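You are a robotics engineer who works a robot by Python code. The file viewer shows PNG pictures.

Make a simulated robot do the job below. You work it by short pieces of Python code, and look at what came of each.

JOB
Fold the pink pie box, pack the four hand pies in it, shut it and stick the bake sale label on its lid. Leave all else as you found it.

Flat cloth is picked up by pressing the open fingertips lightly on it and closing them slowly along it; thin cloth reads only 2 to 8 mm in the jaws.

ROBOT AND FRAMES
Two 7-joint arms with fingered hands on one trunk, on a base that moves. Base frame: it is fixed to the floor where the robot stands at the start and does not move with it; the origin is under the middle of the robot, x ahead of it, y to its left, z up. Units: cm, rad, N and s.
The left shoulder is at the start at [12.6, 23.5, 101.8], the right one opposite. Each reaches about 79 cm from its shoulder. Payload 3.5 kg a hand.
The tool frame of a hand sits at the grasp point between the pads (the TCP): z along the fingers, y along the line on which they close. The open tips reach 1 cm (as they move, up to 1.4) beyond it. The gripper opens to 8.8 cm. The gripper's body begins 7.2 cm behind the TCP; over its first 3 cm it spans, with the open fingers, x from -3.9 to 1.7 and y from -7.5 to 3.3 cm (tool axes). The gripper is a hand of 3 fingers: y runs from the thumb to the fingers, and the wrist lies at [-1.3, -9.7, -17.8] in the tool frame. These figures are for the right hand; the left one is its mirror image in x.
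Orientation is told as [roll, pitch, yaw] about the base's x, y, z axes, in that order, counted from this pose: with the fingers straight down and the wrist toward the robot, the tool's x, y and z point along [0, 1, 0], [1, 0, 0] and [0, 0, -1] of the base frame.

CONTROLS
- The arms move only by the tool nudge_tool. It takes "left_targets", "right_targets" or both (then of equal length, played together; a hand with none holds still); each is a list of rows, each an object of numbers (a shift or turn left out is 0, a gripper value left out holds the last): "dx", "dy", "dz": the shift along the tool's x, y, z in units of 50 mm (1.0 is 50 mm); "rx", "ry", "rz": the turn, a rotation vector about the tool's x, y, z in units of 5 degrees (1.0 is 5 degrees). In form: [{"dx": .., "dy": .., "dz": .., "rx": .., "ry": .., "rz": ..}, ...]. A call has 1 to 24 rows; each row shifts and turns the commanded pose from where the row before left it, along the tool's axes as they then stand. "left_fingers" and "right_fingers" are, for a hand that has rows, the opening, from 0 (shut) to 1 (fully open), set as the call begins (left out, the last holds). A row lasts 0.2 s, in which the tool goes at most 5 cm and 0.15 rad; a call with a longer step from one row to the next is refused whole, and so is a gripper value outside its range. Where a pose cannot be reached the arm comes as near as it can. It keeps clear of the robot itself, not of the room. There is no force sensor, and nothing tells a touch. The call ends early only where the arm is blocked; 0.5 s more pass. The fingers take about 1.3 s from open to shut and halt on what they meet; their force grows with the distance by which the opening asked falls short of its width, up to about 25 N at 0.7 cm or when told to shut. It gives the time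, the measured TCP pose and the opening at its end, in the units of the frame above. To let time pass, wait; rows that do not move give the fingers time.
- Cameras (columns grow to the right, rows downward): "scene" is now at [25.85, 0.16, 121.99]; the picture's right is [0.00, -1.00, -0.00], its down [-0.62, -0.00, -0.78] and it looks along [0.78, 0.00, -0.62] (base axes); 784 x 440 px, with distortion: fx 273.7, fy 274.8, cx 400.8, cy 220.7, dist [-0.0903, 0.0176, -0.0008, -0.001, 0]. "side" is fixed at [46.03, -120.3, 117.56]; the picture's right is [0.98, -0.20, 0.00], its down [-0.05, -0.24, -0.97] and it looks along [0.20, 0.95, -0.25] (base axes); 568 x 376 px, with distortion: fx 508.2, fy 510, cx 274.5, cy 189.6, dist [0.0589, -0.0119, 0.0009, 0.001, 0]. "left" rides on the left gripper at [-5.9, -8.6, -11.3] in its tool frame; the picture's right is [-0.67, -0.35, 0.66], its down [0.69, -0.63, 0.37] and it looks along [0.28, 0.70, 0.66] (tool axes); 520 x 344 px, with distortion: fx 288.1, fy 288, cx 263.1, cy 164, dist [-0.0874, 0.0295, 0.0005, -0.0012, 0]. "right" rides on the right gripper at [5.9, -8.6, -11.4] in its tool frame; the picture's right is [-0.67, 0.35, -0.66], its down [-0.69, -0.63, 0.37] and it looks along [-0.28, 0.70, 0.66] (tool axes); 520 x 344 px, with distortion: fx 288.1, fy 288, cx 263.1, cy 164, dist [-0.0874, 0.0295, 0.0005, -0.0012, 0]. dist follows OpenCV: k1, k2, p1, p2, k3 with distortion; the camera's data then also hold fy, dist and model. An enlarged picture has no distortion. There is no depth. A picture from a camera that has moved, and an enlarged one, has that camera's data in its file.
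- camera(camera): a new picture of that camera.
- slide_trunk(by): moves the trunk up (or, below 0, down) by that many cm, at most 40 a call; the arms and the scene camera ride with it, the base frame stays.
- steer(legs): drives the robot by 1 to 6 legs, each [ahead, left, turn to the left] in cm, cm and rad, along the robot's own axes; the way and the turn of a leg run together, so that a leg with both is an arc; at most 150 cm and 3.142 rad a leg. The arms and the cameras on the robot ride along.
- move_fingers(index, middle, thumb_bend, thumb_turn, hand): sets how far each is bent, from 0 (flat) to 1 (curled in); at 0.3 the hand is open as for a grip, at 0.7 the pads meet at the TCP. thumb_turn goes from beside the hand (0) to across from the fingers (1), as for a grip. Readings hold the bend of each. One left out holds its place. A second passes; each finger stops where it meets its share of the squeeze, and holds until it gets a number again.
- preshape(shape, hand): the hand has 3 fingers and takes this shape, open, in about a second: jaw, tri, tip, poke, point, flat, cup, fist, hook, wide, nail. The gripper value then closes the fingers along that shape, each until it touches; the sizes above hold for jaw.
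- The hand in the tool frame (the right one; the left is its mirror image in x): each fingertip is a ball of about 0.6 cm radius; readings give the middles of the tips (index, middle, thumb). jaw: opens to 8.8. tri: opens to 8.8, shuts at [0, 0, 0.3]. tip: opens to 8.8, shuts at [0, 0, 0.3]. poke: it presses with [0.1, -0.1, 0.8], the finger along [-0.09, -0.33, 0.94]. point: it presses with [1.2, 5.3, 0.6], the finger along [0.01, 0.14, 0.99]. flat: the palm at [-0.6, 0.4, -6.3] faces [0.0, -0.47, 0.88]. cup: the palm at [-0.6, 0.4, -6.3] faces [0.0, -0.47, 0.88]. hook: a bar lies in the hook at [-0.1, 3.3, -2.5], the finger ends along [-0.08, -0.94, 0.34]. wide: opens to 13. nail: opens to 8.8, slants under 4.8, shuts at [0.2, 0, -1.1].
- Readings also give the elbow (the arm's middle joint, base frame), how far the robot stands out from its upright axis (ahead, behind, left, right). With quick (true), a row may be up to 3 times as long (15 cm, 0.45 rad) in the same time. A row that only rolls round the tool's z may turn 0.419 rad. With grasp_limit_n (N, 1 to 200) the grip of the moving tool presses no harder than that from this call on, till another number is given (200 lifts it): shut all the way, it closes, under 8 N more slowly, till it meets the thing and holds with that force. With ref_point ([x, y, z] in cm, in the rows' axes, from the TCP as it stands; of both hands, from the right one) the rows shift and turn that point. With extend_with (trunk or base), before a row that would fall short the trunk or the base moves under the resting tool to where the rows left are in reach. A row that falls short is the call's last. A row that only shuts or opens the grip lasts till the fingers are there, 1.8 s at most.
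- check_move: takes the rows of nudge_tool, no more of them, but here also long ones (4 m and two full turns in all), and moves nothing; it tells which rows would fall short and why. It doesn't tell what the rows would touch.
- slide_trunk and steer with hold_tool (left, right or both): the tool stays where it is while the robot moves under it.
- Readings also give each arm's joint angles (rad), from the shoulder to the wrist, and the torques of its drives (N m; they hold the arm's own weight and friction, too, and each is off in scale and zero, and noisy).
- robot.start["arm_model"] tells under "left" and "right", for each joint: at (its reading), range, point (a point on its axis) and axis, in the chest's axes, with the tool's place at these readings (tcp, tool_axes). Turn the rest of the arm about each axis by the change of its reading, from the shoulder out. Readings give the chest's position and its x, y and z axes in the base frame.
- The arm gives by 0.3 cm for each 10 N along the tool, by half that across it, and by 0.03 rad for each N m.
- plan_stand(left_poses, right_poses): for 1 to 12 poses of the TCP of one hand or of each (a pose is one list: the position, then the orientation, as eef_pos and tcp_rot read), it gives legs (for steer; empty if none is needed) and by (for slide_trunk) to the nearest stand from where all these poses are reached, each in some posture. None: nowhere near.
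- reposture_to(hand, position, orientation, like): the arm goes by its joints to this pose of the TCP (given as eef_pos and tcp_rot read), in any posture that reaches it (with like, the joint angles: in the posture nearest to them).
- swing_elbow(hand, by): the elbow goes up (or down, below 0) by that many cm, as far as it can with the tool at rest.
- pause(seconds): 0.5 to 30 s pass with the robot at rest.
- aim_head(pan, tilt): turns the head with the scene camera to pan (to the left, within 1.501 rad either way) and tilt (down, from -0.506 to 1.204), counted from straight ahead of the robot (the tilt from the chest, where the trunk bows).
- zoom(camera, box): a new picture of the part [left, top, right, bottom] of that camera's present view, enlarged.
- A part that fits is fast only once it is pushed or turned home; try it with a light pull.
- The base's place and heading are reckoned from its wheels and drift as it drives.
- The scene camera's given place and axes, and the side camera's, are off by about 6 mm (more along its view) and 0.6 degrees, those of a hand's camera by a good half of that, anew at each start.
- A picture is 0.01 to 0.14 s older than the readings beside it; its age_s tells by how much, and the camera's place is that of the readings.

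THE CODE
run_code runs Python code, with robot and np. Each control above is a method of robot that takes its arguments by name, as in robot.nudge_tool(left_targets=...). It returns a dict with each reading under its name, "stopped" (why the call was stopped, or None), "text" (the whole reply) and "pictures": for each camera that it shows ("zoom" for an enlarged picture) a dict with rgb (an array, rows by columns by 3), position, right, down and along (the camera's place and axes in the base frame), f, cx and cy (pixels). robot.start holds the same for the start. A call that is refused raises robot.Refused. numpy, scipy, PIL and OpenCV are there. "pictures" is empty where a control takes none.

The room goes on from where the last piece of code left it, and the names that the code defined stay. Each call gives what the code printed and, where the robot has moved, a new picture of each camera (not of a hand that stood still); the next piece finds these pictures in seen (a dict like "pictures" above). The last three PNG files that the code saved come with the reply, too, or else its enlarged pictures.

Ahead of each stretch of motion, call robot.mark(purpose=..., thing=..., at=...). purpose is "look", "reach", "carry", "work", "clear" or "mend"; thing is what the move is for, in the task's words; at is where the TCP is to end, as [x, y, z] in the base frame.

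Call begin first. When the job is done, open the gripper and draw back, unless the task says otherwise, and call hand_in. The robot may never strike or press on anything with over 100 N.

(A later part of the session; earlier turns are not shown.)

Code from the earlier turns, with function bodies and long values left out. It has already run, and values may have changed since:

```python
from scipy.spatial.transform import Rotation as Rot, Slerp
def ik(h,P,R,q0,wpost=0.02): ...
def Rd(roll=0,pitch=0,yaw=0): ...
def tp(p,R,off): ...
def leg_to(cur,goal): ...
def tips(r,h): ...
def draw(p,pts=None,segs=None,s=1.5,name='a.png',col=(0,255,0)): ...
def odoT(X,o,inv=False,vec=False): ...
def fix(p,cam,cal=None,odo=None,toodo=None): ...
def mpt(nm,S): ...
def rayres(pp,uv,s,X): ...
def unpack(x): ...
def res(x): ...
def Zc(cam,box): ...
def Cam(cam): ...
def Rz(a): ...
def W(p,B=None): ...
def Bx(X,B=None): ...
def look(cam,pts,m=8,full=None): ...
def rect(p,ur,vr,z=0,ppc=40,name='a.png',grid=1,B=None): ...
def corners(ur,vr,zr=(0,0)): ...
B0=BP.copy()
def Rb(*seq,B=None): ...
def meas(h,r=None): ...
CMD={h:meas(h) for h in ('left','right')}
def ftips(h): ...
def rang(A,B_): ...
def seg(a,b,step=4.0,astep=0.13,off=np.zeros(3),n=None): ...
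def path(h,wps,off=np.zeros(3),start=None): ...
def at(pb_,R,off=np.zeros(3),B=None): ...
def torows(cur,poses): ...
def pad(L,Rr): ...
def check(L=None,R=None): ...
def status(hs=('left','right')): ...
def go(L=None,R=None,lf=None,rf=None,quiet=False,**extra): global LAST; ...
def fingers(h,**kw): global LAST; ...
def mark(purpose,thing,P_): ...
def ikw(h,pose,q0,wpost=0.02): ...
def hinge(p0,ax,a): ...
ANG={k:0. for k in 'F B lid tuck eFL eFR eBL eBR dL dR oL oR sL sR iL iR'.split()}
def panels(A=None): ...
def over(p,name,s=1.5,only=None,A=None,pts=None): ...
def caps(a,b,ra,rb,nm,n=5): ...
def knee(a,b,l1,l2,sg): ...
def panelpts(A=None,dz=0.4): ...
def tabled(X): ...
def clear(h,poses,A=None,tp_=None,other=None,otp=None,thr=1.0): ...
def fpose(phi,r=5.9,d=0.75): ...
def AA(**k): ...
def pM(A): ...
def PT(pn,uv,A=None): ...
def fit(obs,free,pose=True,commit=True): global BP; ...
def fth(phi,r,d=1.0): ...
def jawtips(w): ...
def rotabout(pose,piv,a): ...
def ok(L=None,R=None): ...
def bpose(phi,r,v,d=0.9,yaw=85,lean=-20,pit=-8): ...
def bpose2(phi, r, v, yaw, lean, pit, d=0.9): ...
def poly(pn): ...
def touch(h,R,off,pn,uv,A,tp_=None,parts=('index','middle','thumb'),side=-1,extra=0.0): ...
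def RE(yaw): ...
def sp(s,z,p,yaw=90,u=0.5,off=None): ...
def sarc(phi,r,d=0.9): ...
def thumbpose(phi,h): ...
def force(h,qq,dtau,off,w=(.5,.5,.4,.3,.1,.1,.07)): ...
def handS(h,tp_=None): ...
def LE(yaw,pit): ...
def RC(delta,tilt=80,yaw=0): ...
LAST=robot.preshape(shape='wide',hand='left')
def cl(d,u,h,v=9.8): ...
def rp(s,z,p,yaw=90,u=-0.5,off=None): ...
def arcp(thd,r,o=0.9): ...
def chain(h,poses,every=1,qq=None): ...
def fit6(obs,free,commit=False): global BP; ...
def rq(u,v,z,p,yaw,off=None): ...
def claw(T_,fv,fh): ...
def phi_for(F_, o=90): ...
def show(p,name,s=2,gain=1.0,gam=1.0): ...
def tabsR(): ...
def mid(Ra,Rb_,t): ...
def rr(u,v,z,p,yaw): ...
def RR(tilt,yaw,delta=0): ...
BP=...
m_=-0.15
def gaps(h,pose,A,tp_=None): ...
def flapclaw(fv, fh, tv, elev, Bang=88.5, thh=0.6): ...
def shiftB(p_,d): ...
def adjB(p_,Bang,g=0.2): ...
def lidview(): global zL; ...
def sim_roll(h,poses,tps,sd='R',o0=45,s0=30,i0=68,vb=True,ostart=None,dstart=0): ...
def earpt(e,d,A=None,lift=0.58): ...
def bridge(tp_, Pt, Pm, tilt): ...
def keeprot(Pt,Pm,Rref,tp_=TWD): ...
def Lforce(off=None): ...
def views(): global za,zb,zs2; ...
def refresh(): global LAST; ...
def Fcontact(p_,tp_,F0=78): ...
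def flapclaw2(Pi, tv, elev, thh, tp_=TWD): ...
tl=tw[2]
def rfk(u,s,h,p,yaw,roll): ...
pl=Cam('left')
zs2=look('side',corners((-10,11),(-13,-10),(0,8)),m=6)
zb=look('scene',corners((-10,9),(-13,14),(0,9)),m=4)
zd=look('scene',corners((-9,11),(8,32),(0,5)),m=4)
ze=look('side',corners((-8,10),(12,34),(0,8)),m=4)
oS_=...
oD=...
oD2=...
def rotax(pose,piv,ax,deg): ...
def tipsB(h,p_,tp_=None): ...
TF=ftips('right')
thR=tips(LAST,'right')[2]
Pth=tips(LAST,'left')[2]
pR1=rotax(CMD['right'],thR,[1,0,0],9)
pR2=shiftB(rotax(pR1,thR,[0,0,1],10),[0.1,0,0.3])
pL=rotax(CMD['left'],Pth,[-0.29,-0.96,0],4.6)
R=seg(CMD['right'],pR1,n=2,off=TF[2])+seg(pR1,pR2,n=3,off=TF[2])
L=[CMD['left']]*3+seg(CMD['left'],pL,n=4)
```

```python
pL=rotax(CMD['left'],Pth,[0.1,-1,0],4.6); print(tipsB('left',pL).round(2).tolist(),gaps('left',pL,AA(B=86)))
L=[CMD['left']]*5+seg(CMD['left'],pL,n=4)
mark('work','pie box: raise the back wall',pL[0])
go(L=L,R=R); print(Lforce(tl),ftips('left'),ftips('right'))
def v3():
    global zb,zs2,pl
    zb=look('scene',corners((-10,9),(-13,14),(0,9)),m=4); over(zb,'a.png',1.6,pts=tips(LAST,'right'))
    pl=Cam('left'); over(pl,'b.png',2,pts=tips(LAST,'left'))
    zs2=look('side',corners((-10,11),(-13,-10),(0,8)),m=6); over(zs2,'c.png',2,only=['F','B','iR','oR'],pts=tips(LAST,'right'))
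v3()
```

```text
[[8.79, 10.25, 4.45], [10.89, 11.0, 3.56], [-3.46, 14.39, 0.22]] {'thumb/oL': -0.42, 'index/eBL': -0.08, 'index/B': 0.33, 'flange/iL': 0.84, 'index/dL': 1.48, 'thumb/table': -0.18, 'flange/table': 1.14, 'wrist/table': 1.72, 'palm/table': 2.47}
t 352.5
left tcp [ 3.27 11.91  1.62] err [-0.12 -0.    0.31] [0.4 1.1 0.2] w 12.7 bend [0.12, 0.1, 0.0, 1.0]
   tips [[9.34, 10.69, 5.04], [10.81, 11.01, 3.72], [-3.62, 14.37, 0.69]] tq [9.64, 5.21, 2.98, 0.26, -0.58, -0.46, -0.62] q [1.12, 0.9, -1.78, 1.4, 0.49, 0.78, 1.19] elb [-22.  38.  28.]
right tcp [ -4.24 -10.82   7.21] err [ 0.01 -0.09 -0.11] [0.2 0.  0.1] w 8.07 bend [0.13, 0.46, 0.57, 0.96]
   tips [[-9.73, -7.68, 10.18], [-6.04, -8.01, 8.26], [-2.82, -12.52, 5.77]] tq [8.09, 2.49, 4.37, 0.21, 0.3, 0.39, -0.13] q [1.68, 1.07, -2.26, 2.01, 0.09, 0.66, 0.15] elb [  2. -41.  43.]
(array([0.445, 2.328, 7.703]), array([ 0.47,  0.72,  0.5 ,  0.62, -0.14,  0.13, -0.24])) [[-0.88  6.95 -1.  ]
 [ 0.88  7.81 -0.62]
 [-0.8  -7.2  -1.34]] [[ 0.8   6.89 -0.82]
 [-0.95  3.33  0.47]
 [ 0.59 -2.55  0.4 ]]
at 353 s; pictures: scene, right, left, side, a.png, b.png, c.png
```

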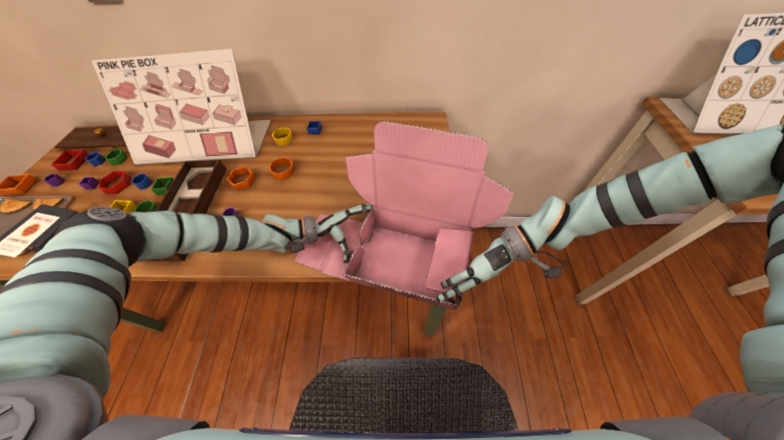

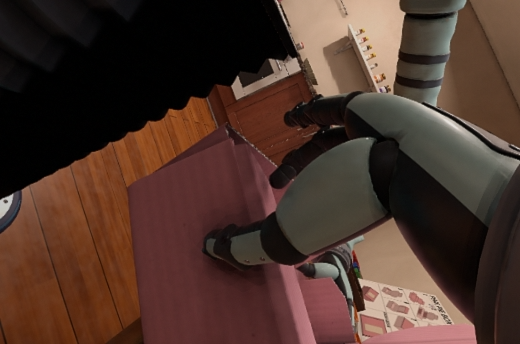

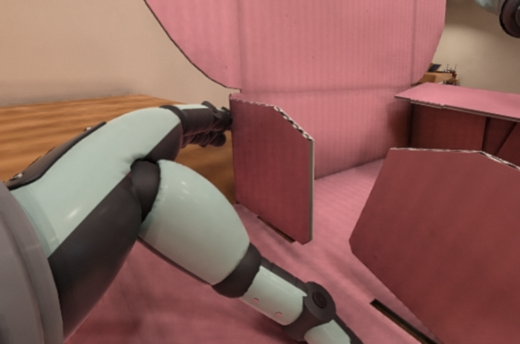

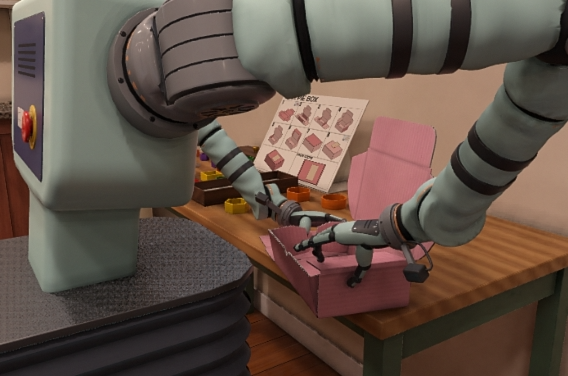

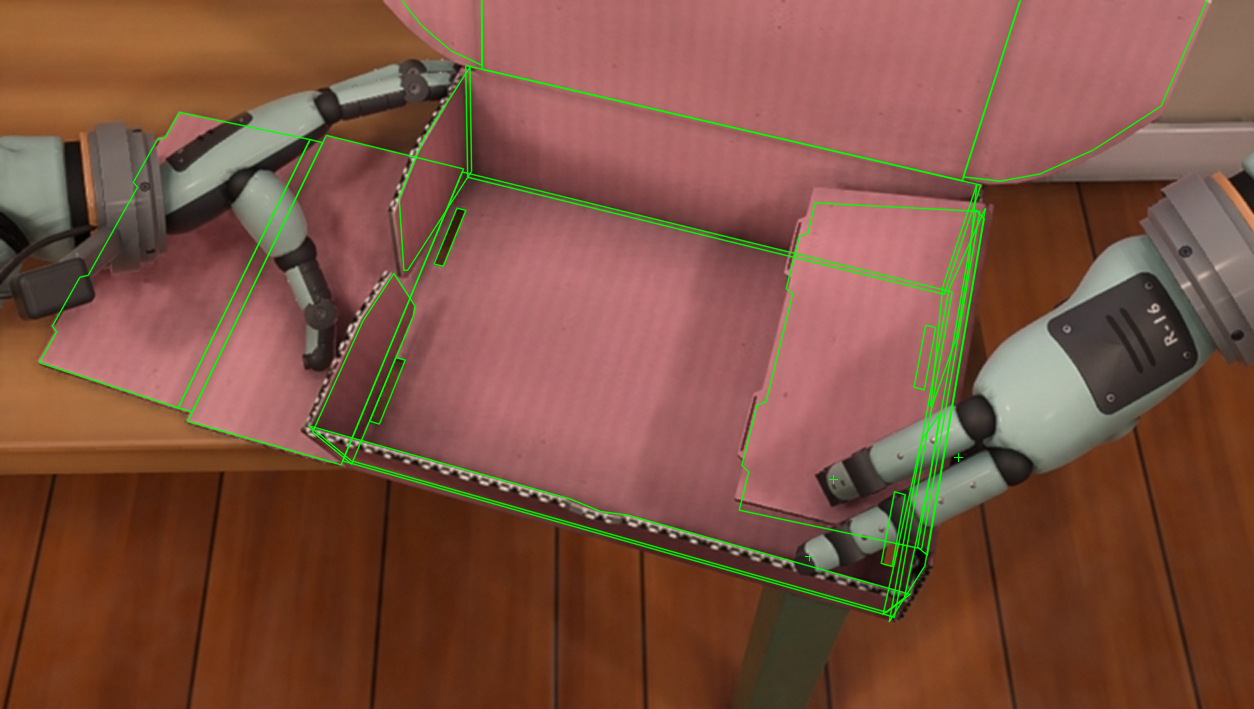

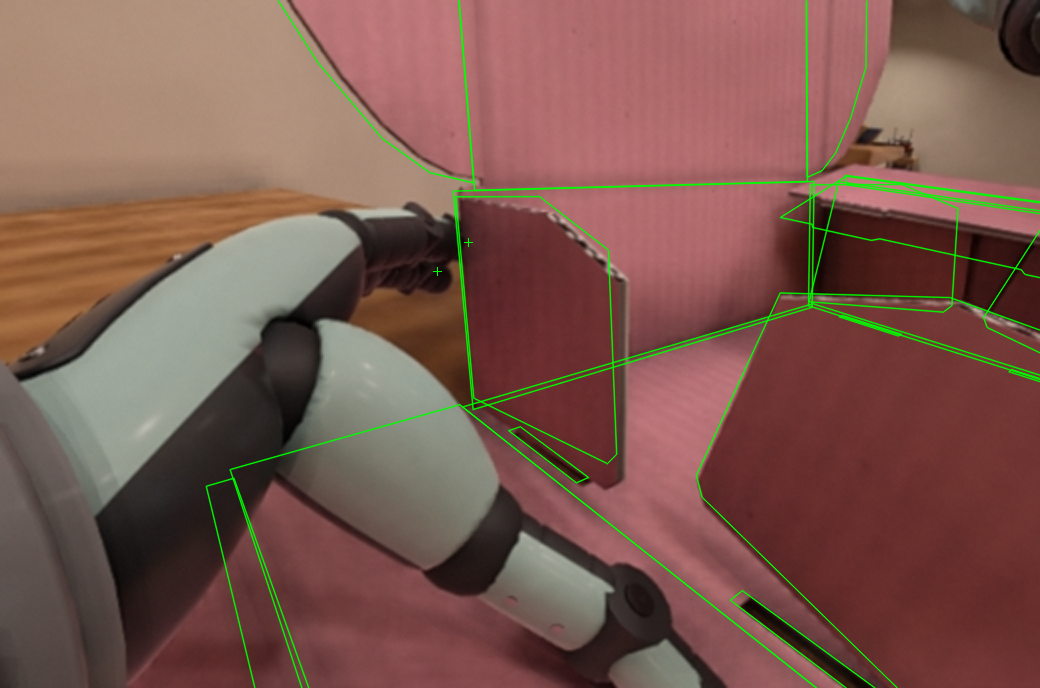

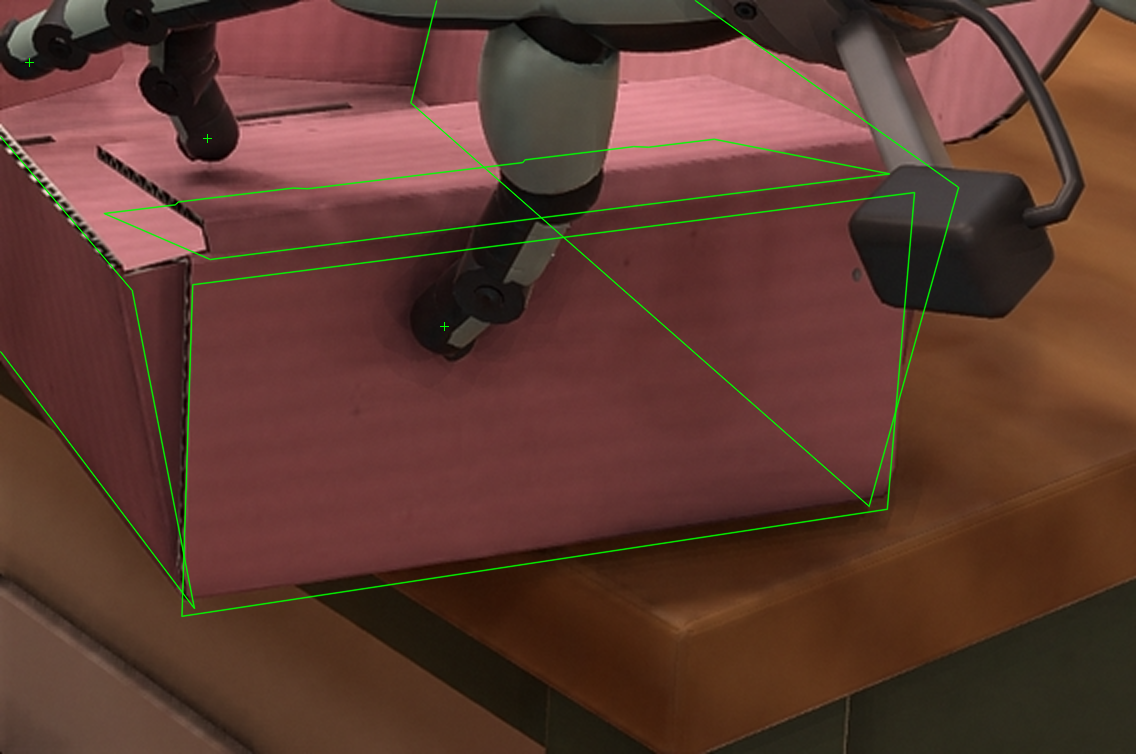

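```python
ANG.update(B=82,iR=60,sR=41)
TF=ftips('right'); cR=CMD['right']; thR=cR[0]+cR[1]@TF[2]
p1=shiftB(rotax(cR,thR,[0.575,0.82,0],-18.5),[0,-0.05,-0.3]); print(tipsB('right',p1).round(2).tolist(),Fcontact(p1,TF))
th1=p1[0]+p1[1]@TF[2]
p2=shiftB(rotax(p1,th1,[0,0,1],-16),[-0.1,0,-0.35]); print(tipsB('right',p2).round(2).tolist(),Fcontact(p2,TF))
R=seg(cR,p1,n=4,off=TF[2])+seg(p1,p2,n=5,off=TF[2])
for p_ in R: T_=tipsB('right',p_); print(T_.round(2).tolist(),phi_for((T_[1,1]+11.82,T_[1,2])),Fcontact(p_,TF))
ok(R=R); chain('right',R,2)
```

```text
[[-10.53, -7.07, 7.06], [-6.47, -7.67, 6.27], [-2.84, -12.49, 5.58]] {'index': None, 'middle': (np.float64(91.0), np.float64(95.75))}
[[-8.84, -5.16, 6.71], [-5.1, -6.85, 5.92], [-2.94, -12.49, 5.23]] {'index': (np.float64(74.25), np.float64(85.75)), 'middle': None}
[[-10.01, -7.4, 9.5], [-6.2, -7.82, 7.86], [-2.84, -12.45, 5.81]] (np.float64(95.5), np.float64(3.44)) {'index': None, 'middle': None}
[[-10.23, -7.26, 8.71], [-6.32, -7.75, 7.34], [-2.84, -12.46, 5.73]] (np.float64(103.5), np.float64(3.46)) {'index': None, 'middle': None}
[[-10.4, -7.15, 7.89], [-6.41, -7.7, 6.81], [-2.84, -12.48, 5.66]] (np.float64(111.0), np.float64(3.53)) {'index': None, 'middle': (np.float64(94.25), np.float64(95.75))}
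[[-10.53, -7.07, 7.06], [-6.47, -7.67, 6.27], [-2.84, -12.49, 5.58]] (np.float64(118.0), np.float64(3.65)) {'index': None, 'middle': (np.float64(91.0), np.float64(95.75))}
[[-10.23, -6.65, 6.99], [-6.22, -7.47, 6.2], [-2.86, -12.49, 5.51]] (np.float64(118.0), np.float64(3.86)) {'index': (np.float64(70.0), np.float64(73.5)), 'middle': (np.float64(93.0), np.float64(95.75))}
[[-9.91, -6.25, 6.92], [-5.95, -7.29, 6.13], [-2.88, -12.49, 5.44]] (np.float64(117.5), np.float64(4.06)) {'index': (np.float64(70.0), np.float64(77.0)), 'middle': (np.float64(95.0), np.float64(95.75))}
[[-9.57, -5.87, 6.85], [-5.68, -7.13, 6.06], [-2.9, -12.49, 5.37]] (np.float64(117.5), np.float64(4.24)) {'index': (np.float64(70.0), np.float64(80.0)), 'middle': None}
[[-9.21, -5.51, 6.78], [-5.39, -6.98, 5.99], [-2.92, -12.49, 5.3]] (np.float64(117.5), np.float64(4.4)) {'index': (np.float64(71.25), np.float64(82.75)), 'middle': None}
[[-8.84, -5.16, 6.71], [-5.1, -6.85, 5.92], [-2.94, -12.49, 5.23]] (np.float64(117.5), np.float64(4.55)) {'index': (np.float64(74.25), np.float64(85.75)), 'middle': None}
check n=9: every row is in reach
0 [ 1.73  1.05 -2.28  2.04  0.11  0.56  0.2 ] 0.0 0.0
2 [ 1.81  1.01 -2.32  2.13  0.16  0.32  0.27] 0.0 0.0
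4 [ 1.82  1.   -2.32  2.19  0.22  0.14  0.33] 0.0 0.0
6 [ 1.76  1.04 -2.25  2.22  0.28  0.02  0.38] 0.0 0.0
8 [ 1.68  1.08 -2.17  2.26  0.32 -0.11  0.44] 0.0 0.0
at 353 s; pictures: scene, side
```

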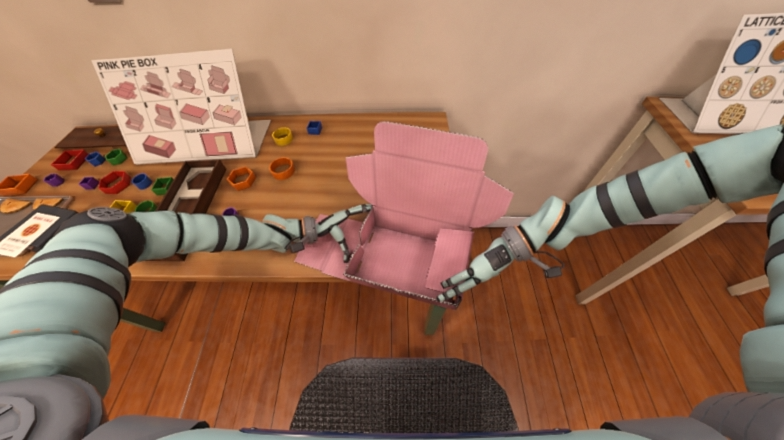

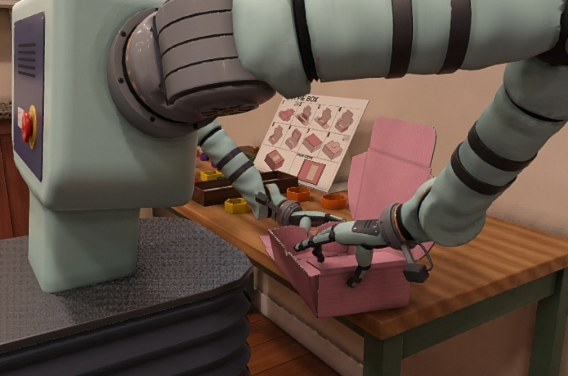

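```python
p1=shiftB(p1,[0,0,0.25]); p2=shiftB(p2,[0,0,0.1])
R=seg(cR,p1,n=4,off=TF[2])+seg(p1,p2,n=5,off=TF[2])
mark('work','pie box: push the front wall upright',p2[0])
go(R=R); print(ftips('right')); ANG.update(F=85.5,sR=50,iR=66); v3()
```

```text
t 354.9
left tcp [ 3.24 11.89  1.67] err [-0.15 -0.02  0.36] [0.3 1.  0.3] w 12.71 bend [0.12, 0.1, 0.0, 1.0]
   tips [[9.28, 10.6, 5.28], [10.78, 11.0, 3.79], [-3.63, 14.41, 0.72]] tq [8.88, 5.63, 2.57, 0.15, -0.56, -0.57, -0.55] q [1.11, 0.9, -1.77, 1.4, 0.49, 0.78, 1.18] elb [-22.  38.  28.]
right tcp [ -3.96 -10.17   6.06] err [0.09 0.02 0.05] [-0.   0.   0.2] w 8.11 bend [0.13, 0.47, 0.58, 0.97]
   tips [[-8.66, -5.11, 6.97], [-4.91, -6.98, 6.5], [-2.75, -12.54, 5.37]] tq [6.65, 2.86, 3.99, 0.94, -0.02, -0.07, -0.07] q [1.68, 1.09, -2.17, 2.27, 0.32, -0.12, 0.45] elb [  2. -41.  43.]
[[ 0.66  6.88 -0.88]
 [-1.11  3.17  0.07]
 [ 0.56 -2.66  0.41]]
at 355 s; pictures: scene, right, side, a.png, b.png, c.png
```

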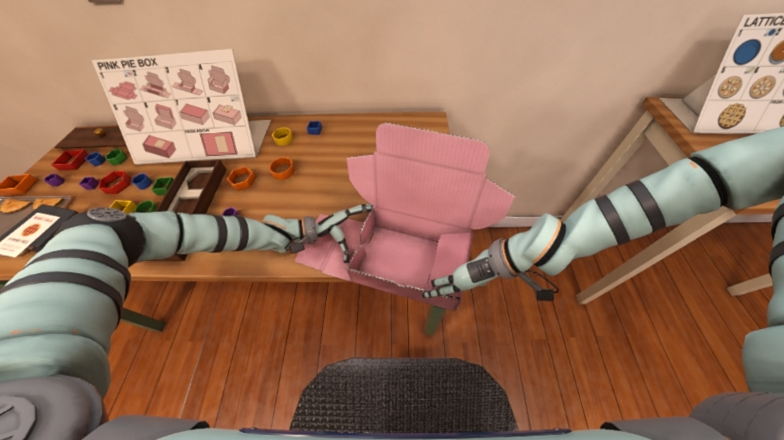

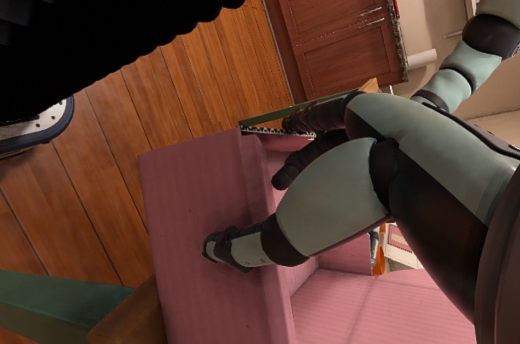

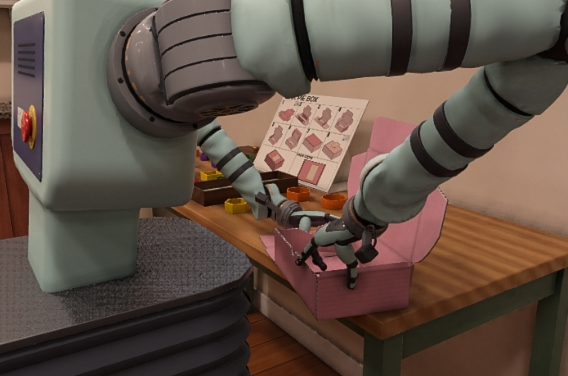

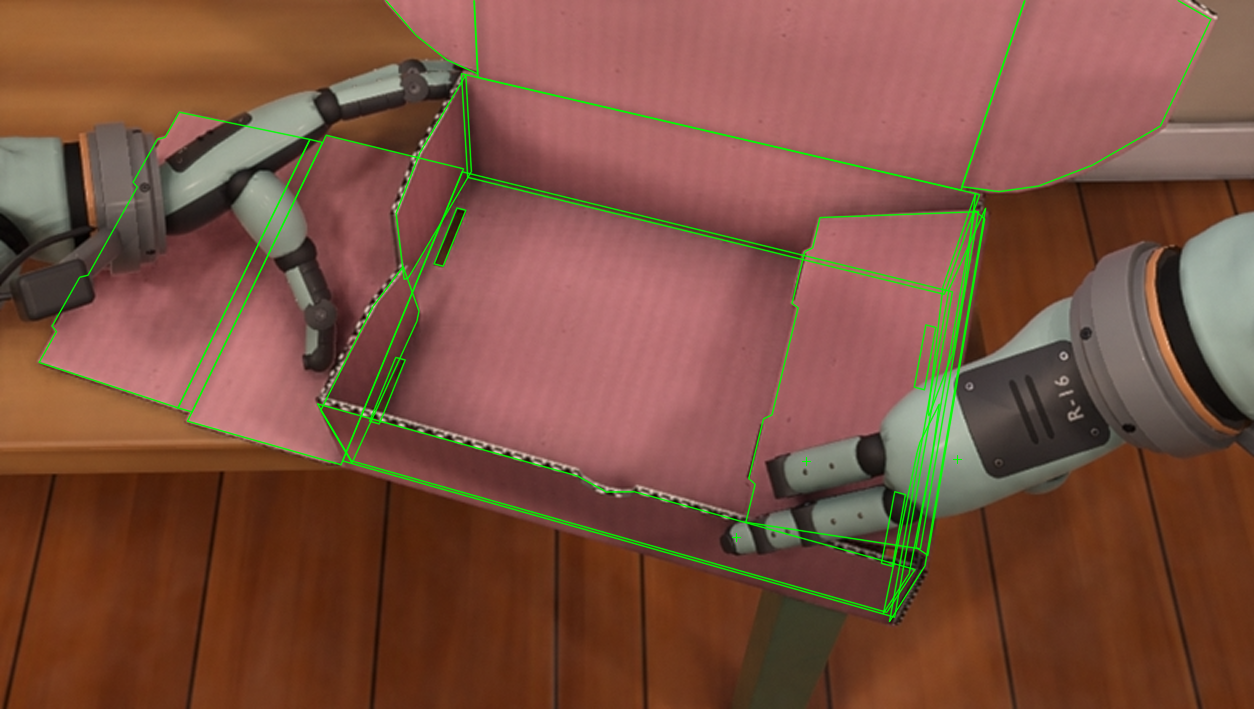

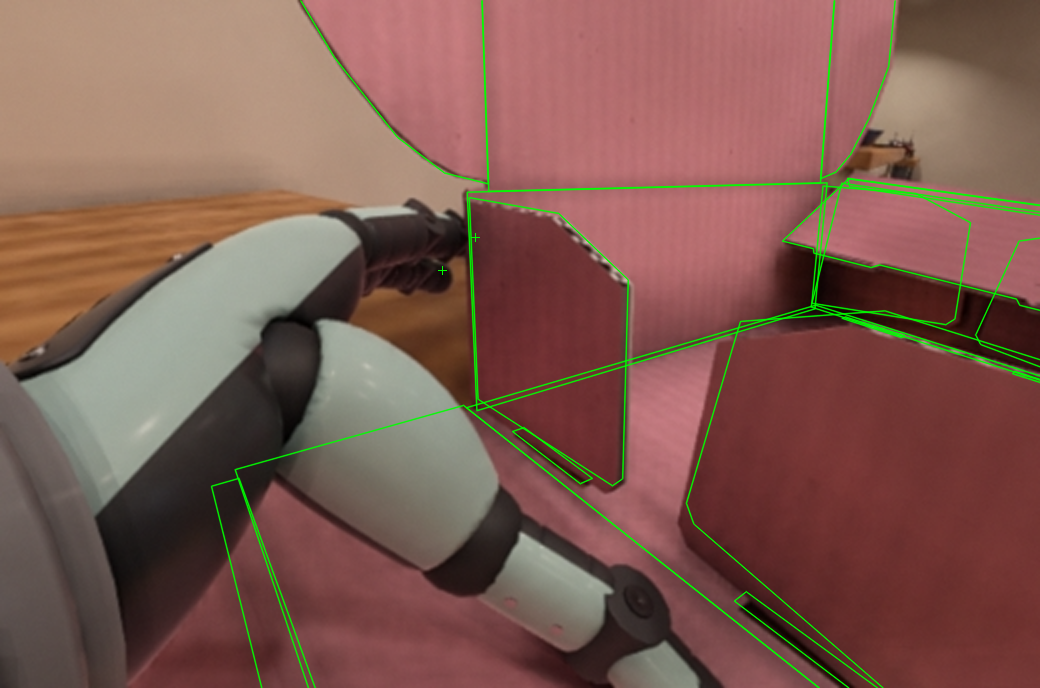

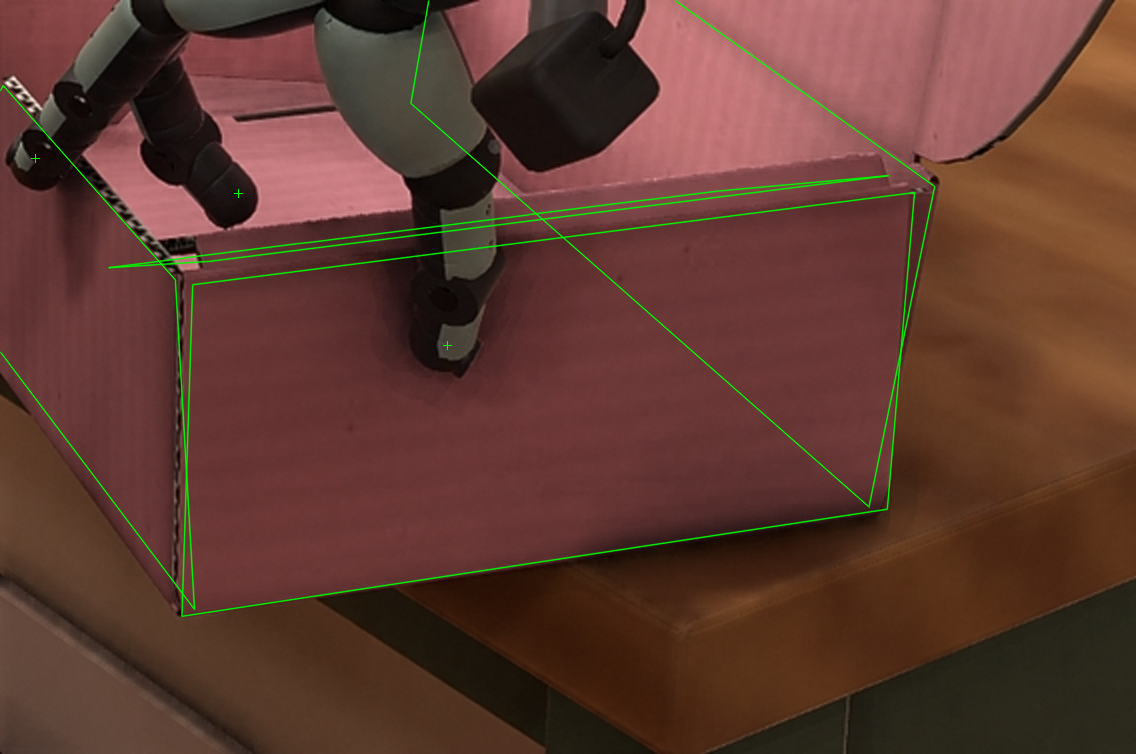

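```python
ANG.update(F=87.5,B=82.3)
TF=ftips('right'); Pth=tips(LAST,'left')[2]
def turnedBP(deg,piv):
    B=BP.copy(); B[:3]=piv+Rz(np.radians(deg))@(BP[:3]-piv); B[2]=BP[2]; B[3]+=np.radians(deg); return B
BPo=BP.copy(); BP=turnedBP(2.8,Pth)
TG=TF.copy(); TG[2]=[0.05,-0.95,0.3]
def rfk2(ui,s,h,p,yaw,roll,tp_):
    R=Rb('x',roll,'y',-p,'z',yaw); p_=at([0,-11.82+s,h],R,tp_[2]); return shiftB(p_,[ui-tipsB('right',p_,tp_)[0,0],0,0])
pG=rfk2(-8.2,-0.8,5.6,3,108,-12,TG)
print('now',tipsB('right',CMD['right']).round(2).tolist())
R=seg(CMD['right'],pG,n=8,off=TF[0])
for p_ in R: T_=tipsB('right',p_); print(T_.round(2).tolist(),Fcontact(p_,TF))
print(tipsB('right',pG,TG).round(2).tolist(),Fcontact(pG,TG),phi_for((tipsB('right',pG,TG)[1,1]+11.82,tipsB('right',pG,TG)[1,2])))
ok(R=R); chain('right',R,2)
for hh in (4.6,3.6,3.2):
    p_=rfk2(-8.55,-0.8,hh,0,108,-12,TG); print(hh,tipsB('right',p_,TG).round(2).tolist(),Fcontact(p_,TG),gaps('right',p_,AA(F=88.5,B=88,oR=90,sR=72,iR=85),TG))
```

```text
now [[-9.68, -4.84, 6.92], [-6.03, -6.9, 6.45], [-4.16, -12.57, 5.33]]
[[-9.5, -4.92, 6.93], [-5.92, -7.09, 6.42], [-4.24, -12.82, 5.3]] {'index': (np.float64(70.0), np.float64(80.5)), 'middle': (np.float64(95.5), np.float64(95.75))}
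[[-9.31, -5.0, 6.95], [-5.81, -7.28, 6.39], [-4.33, -13.07, 5.29]] {'index': (np.float64(71.25), np.float64(82.0)), 'middle': None}
[[-9.13, -5.09, 6.96], [-5.7, -7.48, 6.37], [-4.41, -13.31, 5.28]] {'index': (np.float64(72.5), np.float64(83.5)), 'middle': None}
[[-8.94, -5.17, 6.98], [-5.6, -7.66, 6.35], [-4.51, -13.54, 5.27]] {'index': (np.float64(74.0), np.float64(85.0)), 'middle': None}
[[-8.76, -5.25, 6.99], [-5.5, -7.85, 6.33], [-4.61, -13.76, 5.27]] {'index': (np.float64(75.5), np.float64(86.5)), 'middle': None}
[[-8.57, -5.33, 7.01], [-5.41, -8.03, 6.31], [-4.71, -13.98, 5.27]] {'index': (np.float64(76.75), np.float64(88.0)), 'middle': None}
[[-8.39, -5.41, 7.02], [-5.32, -8.22, 6.3], [-4.82, -14.18, 5.28]] {'index': (np.float64(78.25), np.float64(89.5)), 'middle': None}
[[-8.2, -5.49, 7.04], [-5.23, -8.39, 6.28], [-4.93, -14.38, 5.3]] {'index': (np.float64(79.75), np.float64(91.0)), 'middle': None}
[[-8.2, -5.49, 7.04], [-5.23, -8.39, 6.28], [-5.0, -12.62, 5.6]] {'index': (np.float64(79.75), np.float64(91.0)), 'middle': None} (np.float64(124.5), np.float64(2.91))
check n=8: every row is in reach
0 [ 1.68  1.09 -2.17  2.26  0.33 -0.13  0.47] 0.0 0.0
2 [ 1.67  1.11 -2.16  2.27  0.37 -0.15  0.5 ] 0.0 0.0
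4 [ 1.66  1.12 -2.15  2.28  0.4  -0.18  0.54] 0.0 0.0
6 [ 1.64  1.14 -2.14  2.29  0.43 -0.21  0.58] 0.0 0.0
7 [ 1.64  1.15 -2.14  2.3   0.44 -0.23  0.6 ] 0.0 0.0
4.6 [[-8.55, -5.43, 5.63], [-5.57, -8.37, 5.07], [-5.33, -12.62, 4.6]] {'index': (np.float64(74.0), np.float64(87.75)), 'middle': (np.float64(95.5), np.float64(95.75))} {'thumb/oR': 0.25, 'index/F': 0.39, 'middle/F': 0.8, 'thumb/sR': 0.89, 'middle/iR': 1.36}
3.6 [[-8.55, -5.43, 4.63], [-5.57, -8.37, 4.07], [-5.33, -12.62, 3.6]] {'index': (np.float64(70.5), np.float64(87.25)), 'middle': (np.float64(93.0), np.float64(95.75))} {'thumb/oR': 0.27, 'index/F': 0.39, 'middle/F': 0.49, 'middle/iR': 0.96, 'thumb/sR': 1.25}
3.2 [[-8.55, -5.43, 4.23], [-5.57, -8.37, 3.67], [-5.33, -12.62, 3.2]] {'index': (np.float64(70.0), np.float64(87.25)), 'middle': (np.float64(91.25), np.float64(95.75))} {'thumb/oR': 0.27, 'middle/F': 0.33, 'index/F': 0.4, 'middle/iR': 0.81, 'thumb/sR': 1.52}
at 355 s; pictures: scene, side
```

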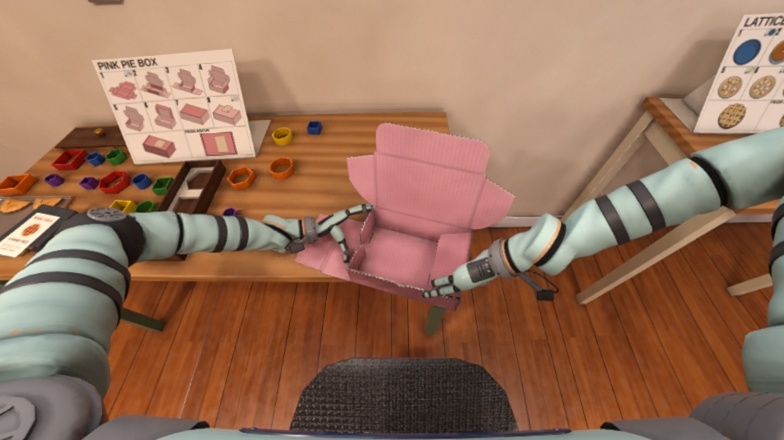

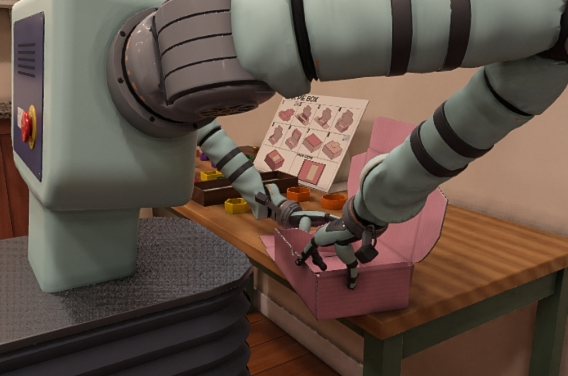

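```python
pG=rfk2(-8.2,-0.8,5.45,2,108,-12,TF)
R=seg(CMD['right'],pG,n=8,off=TF[2])
for p_ in R[1::2]: T_=tipsB('right',p_); print(T_.round(2).tolist(),phi_for((T_[1,1]+11.82,T_[1,2])))
mark('work','pie box: nudge it back and bring the back wall upright',pG[0])
go(R=R); print(ftips('right'),Lforce(tl)); ANG.update(F=91,B=87.5); v3()
```

```text
[[-9.34, -4.51, 6.97], [-5.83, -6.79, 6.44], [-4.35, -12.58, 5.36]] (np.float64(111.5), np.float64(4.5))
[[-8.98, -4.2, 7.01], [-5.63, -6.71, 6.41], [-4.54, -12.59, 5.39]] (np.float64(111.0), np.float64(4.6))
[[-8.6, -3.94, 7.03], [-5.43, -6.65, 6.38], [-4.73, -12.61, 5.42]] (np.float64(111.5), np.float64(4.65))
[[-8.2, -3.71, 7.02], [-5.23, -6.62, 6.33], [-4.92, -12.62, 5.45]] (np.float64(111.5), np.float64(4.7))
t 357.3
left tcp [ 3.18 11.62  1.63] err [-0.08  0.05  0.32] [0.4 0.9 0.4] w 12.77 bend [0.1, 0.1, 0.0, 1.0]
   tips [[9.36, 10.13, 5.22], [10.67, 10.38, 3.77], [-3.64, 14.47, 0.7]] tq [8.91, 5.0, 2.1, 0.43, -0.79, -0.63, -0.6] q [1.11, 0.9, -1.77, 1.4, 0.49, 0.78, 1.18] elb [-21.  39.  28.]
right tcp [ -5.41 -10.04   6.23] err [-0.11 -0.07  0.17] [0.4 0.2 0.5] w 8.33 bend [0.12, 0.46, 0.58, 0.96]
   tips [[-8.29, -3.65, 7.44], [-5.45, -6.7, 6.3], [-4.95, -12.7, 5.6]] tq [6.75, 2.76, 3.7, 0.07, -0.11, -0.34, -0.12] q [1.65, 1.09, -2.11, 2.29, 0.48, -0.27, 0.63] elb [ -1. -42.  43.]
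[[ 0.51  7.02 -1.04]
 [-0.98  3.18  0.28]
 [ 0.51 -2.69  0.42]] (array([1.935, 1.882, 8.648]), array([ 0.64,  0.61,  0.4 ,  0.57, -0.14,  0.09, -0.19]))
at 358 s; pictures: scene, right, left, side, a.png, b.png, c.png
```

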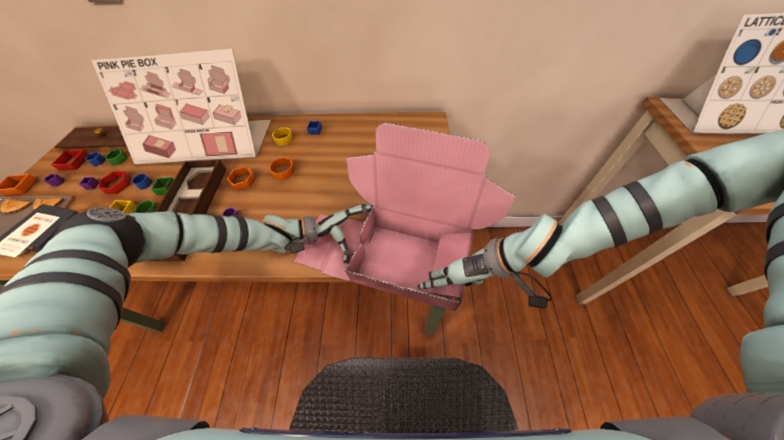

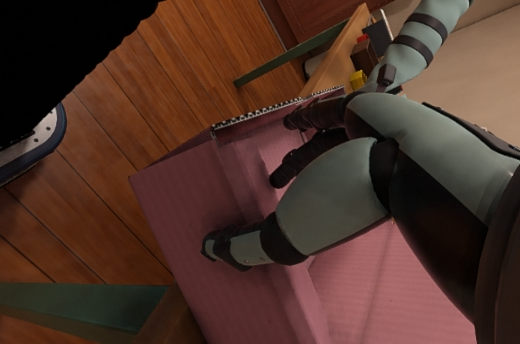

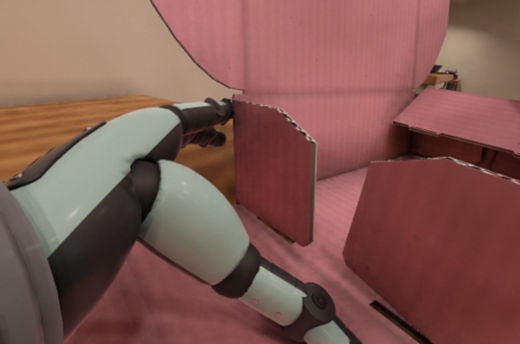

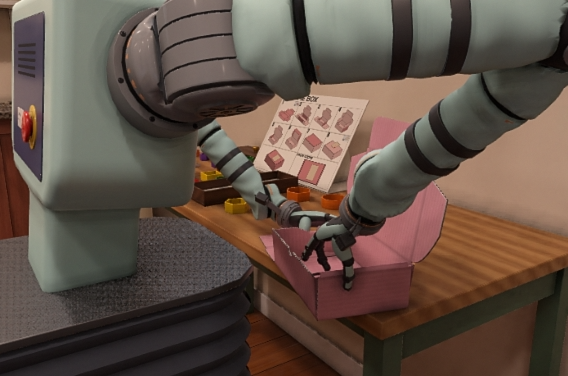

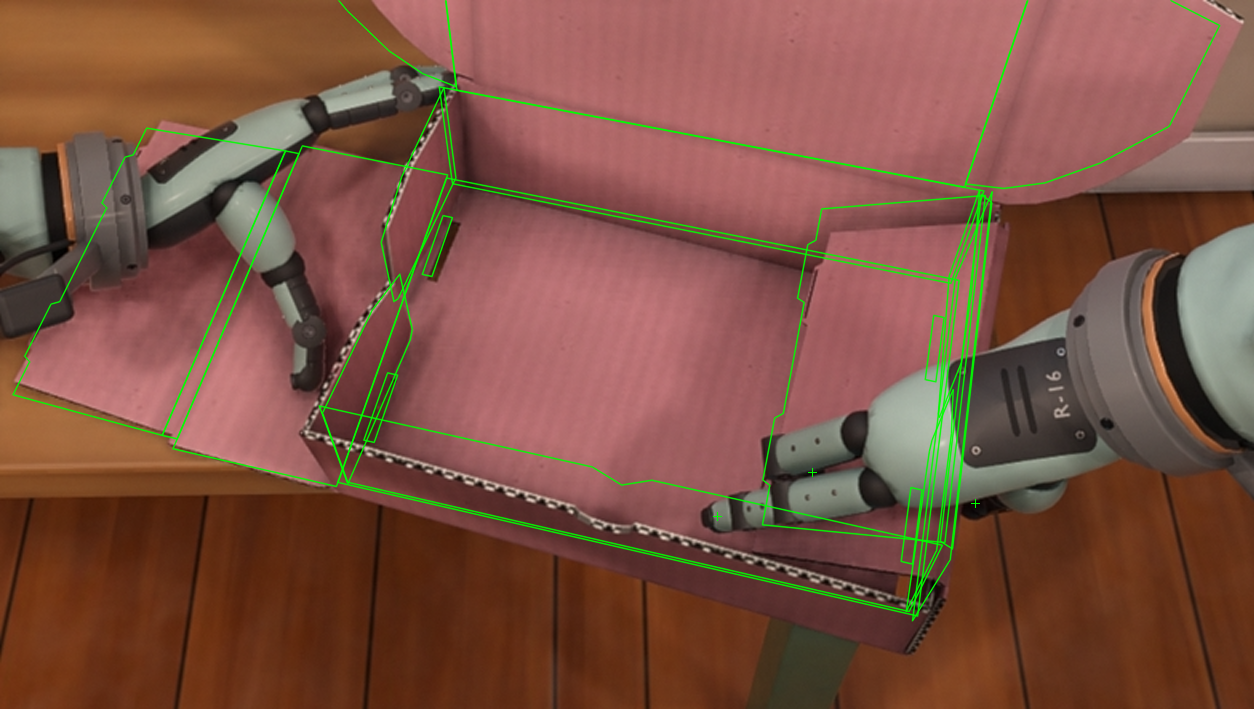

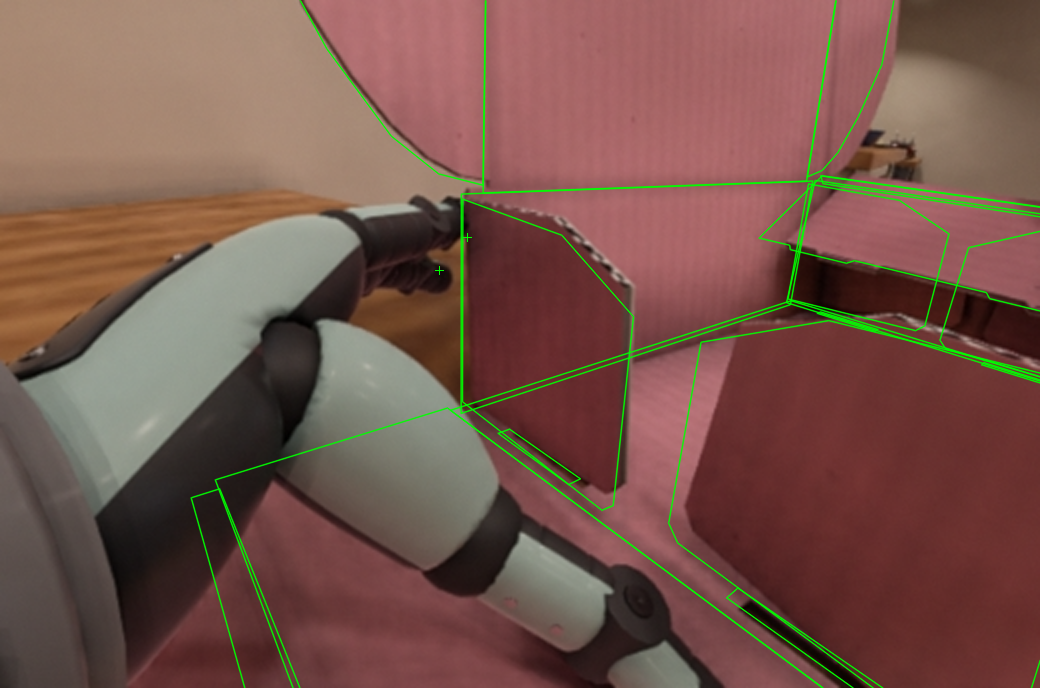

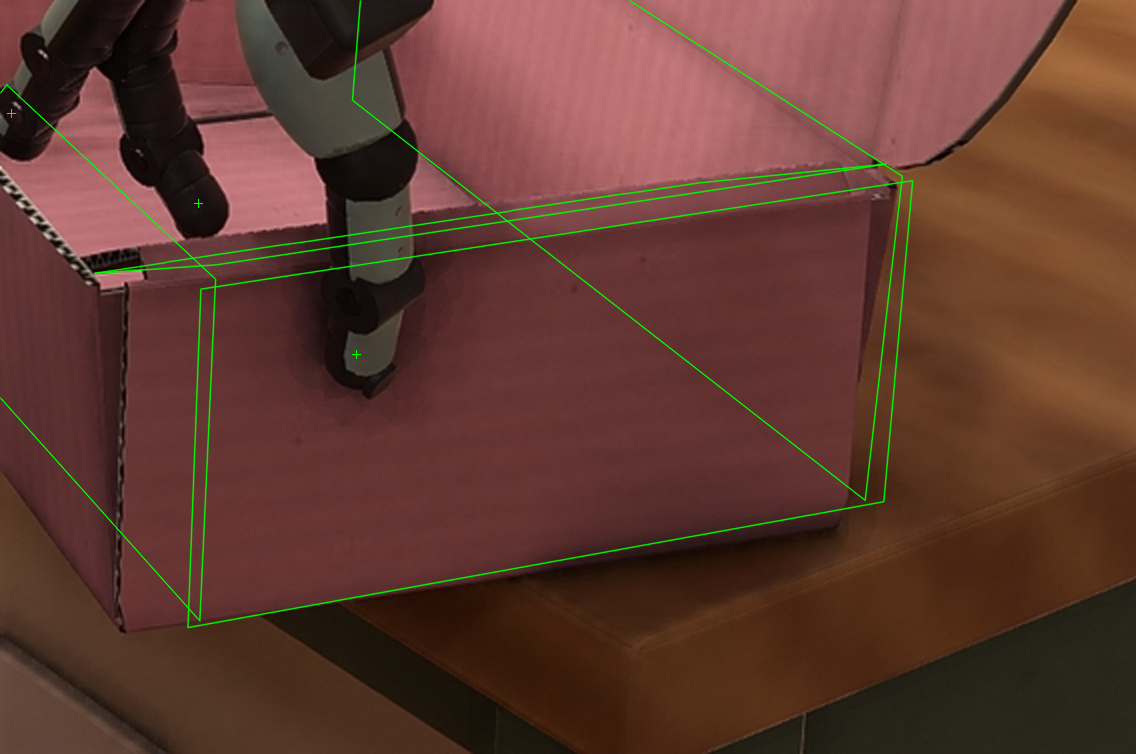

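```python
BP=BPo.copy(); ANG.update(F=84,B=82.5)
TF=ftips('right'); cR=CMD['right']; print(tipsB('right',cR).round(2).tolist(),Bx(tips(LAST,'right')).round(2).tolist())
def rft(u,s,h,p,yaw,roll,tp_=None): return at([u,-11.82+s,h],Rb('x',roll,'y',-p,'z',yaw),(TF if tp_ is None else tp_)[2])
ut=tipsB('right',cR)[2,0]; st=tipsB('right',cR)[2,1]+11.82
wp=[(rft(ut+0.05,st,5.5,9,118,-12),3),(rft(ut+0.2,st,5.5,8,132,-12),3),(rft(ut+0.2,st,5.3,-2,132,-14),3),(rft(ut+0.1,st,4.9,-2,123,-14),1.0)]
R=path('right',wp,off=TF[2])
pe=R[-1]; Ti=tipsB('right',pe)[0]
pG=rfk2(-8.45,st,4.6,-2,110,-12,TF); R2=seg(pe,pG,n=5,off=TF[2])
for p_ in R+R2: T_=tipsB('right',p_); print(T_.round(2).tolist(),[float(x) for x in phi_for((T_[1,1]+11.82,T_[1,2]))],Fcontact(p_,TF))
ok(R=R+R2); chain('right',R+R2,3)
```

```text
[[-7.25, -3.74, 7.22], [-4.28, -6.68, 6.1], [-3.54, -12.66, 5.45]] [[-7.41, -3.86, 7.44], [-4.42, -6.76, 6.3], [-3.63, -12.73, 5.6]]
[[-7.72, -4.11, 7.83], [-4.61, -6.79, 6.48], [-3.51, -12.66, 5.47]] [111.0, 4.5] {'index': None, 'middle': None}
[[-8.15, -4.53, 8.43], [-4.92, -6.93, 6.86], [-3.49, -12.66, 5.5]] [107.0, 4.31] {'index': None, 'middle': None}
[[-9.05, -5.14, 8.35], [-5.54, -7.14, 6.81], [-3.41, -12.66, 5.5]] [108.5, 4.1] {'index': None, 'middle': None}
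[[-9.87, -5.87, 8.27], [-6.13, -7.43, 6.76], [-3.34, -12.66, 5.5]] [110.5, 3.81] {'index': None, 'middle': None}
[[-10.03, -5.73, 7.33], [-6.19, -7.37, 6.18], [-3.34, -12.66, 5.4]] [117.5, 3.97] {'index': None, 'middle': (np.float64(93.5), np.float64(95.75))}
[[-10.13, -5.65, 6.38], [-6.23, -7.34, 5.59], [-3.34, -12.66, 5.3]] [124.0, 4.17] {'index': (np.float64(70.0), np.float64(74.75)), 'middle': (np.float64(89.75), np.float64(95.75))}
[[-9.61, -5.14, 6.18], [-5.85, -7.13, 5.39], [-3.39, -12.66, 5.1]] [124.5, 4.45] {'index': (np.float64(70.0), np.float64(79.75)), 'middle': (np.float64(93.25), np.float64(95.75))}
[[-9.05, -4.67, 5.98], [-5.46, -6.96, 5.19], [-3.44, -12.66, 4.9]] [125.5, 4.69] {'index': (np.float64(70.5), np.float64(84.0)), 'middle': (np.float64(95.0), np.float64(95.75))}
[[-8.95, -4.42, 5.93], [-5.47, -6.87, 5.13], [-3.72, -12.66, 4.84]] [125.5, 4.8] {'index': (np.float64(71.25), np.float64(84.5)), 'middle': (np.float64(95.0), np.float64(95.75))}
[[-8.84, -4.19, 5.87], [-5.48, -6.8, 5.06], [-3.99, -12.66, 4.78]] [125.5, 4.9] {'index': (np.float64(72.0), np.float64(85.5)), 'middle': (np.float64(95.0), np.float64(95.75))}
[[-8.72, -3.97, 5.81], [-5.49, -6.73, 4.99], [-4.27, -12.66, 4.72]] [126.0, 4.98] {'index': (np.float64(72.75), np.float64(86.25)), 'middle': (np.float64(95.0), np.float64(95.75))}
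[[-8.59, -3.78, 5.75], [-5.5, -6.68, 4.92], [-4.55, -12.66, 4.66]] [126.0, 5.07] {'index': (np.float64(74.0), np.float64(87.5)), 'middle': (np.float64(95.25), np.float64(95.75))}
[[-8.45, -3.6, 5.69], [-5.5, -6.64, 4.84], [-4.83, -12.66, 4.6]] [126.5, 5.13] {'index': (np.float64(75.0), np.float64(88.75)), 'middle': (np.float64(95.5), np.float64(95.75))}
check n=13: every row is in reach
0 [ 1.65  1.1  -2.13  2.25  0.43 -0.13  0.56] 0.0 0.0
3 [ 1.81  0.99 -2.32  2.13  0.21  0.27  0.44] 0.0 0.0
6 [ 1.84  0.94 -2.31  2.22  0.33 -0.08  0.56] 0.0 0.0
9 [ 1.75  0.98 -2.22  2.27  0.4  -0.26  0.68] 0.0 0.0
12 [ 1.67  1.   -2.14  2.31  0.44 -0.41  0.8 ] 0.0 0.0
at 358 s; pictures: scene, side
```

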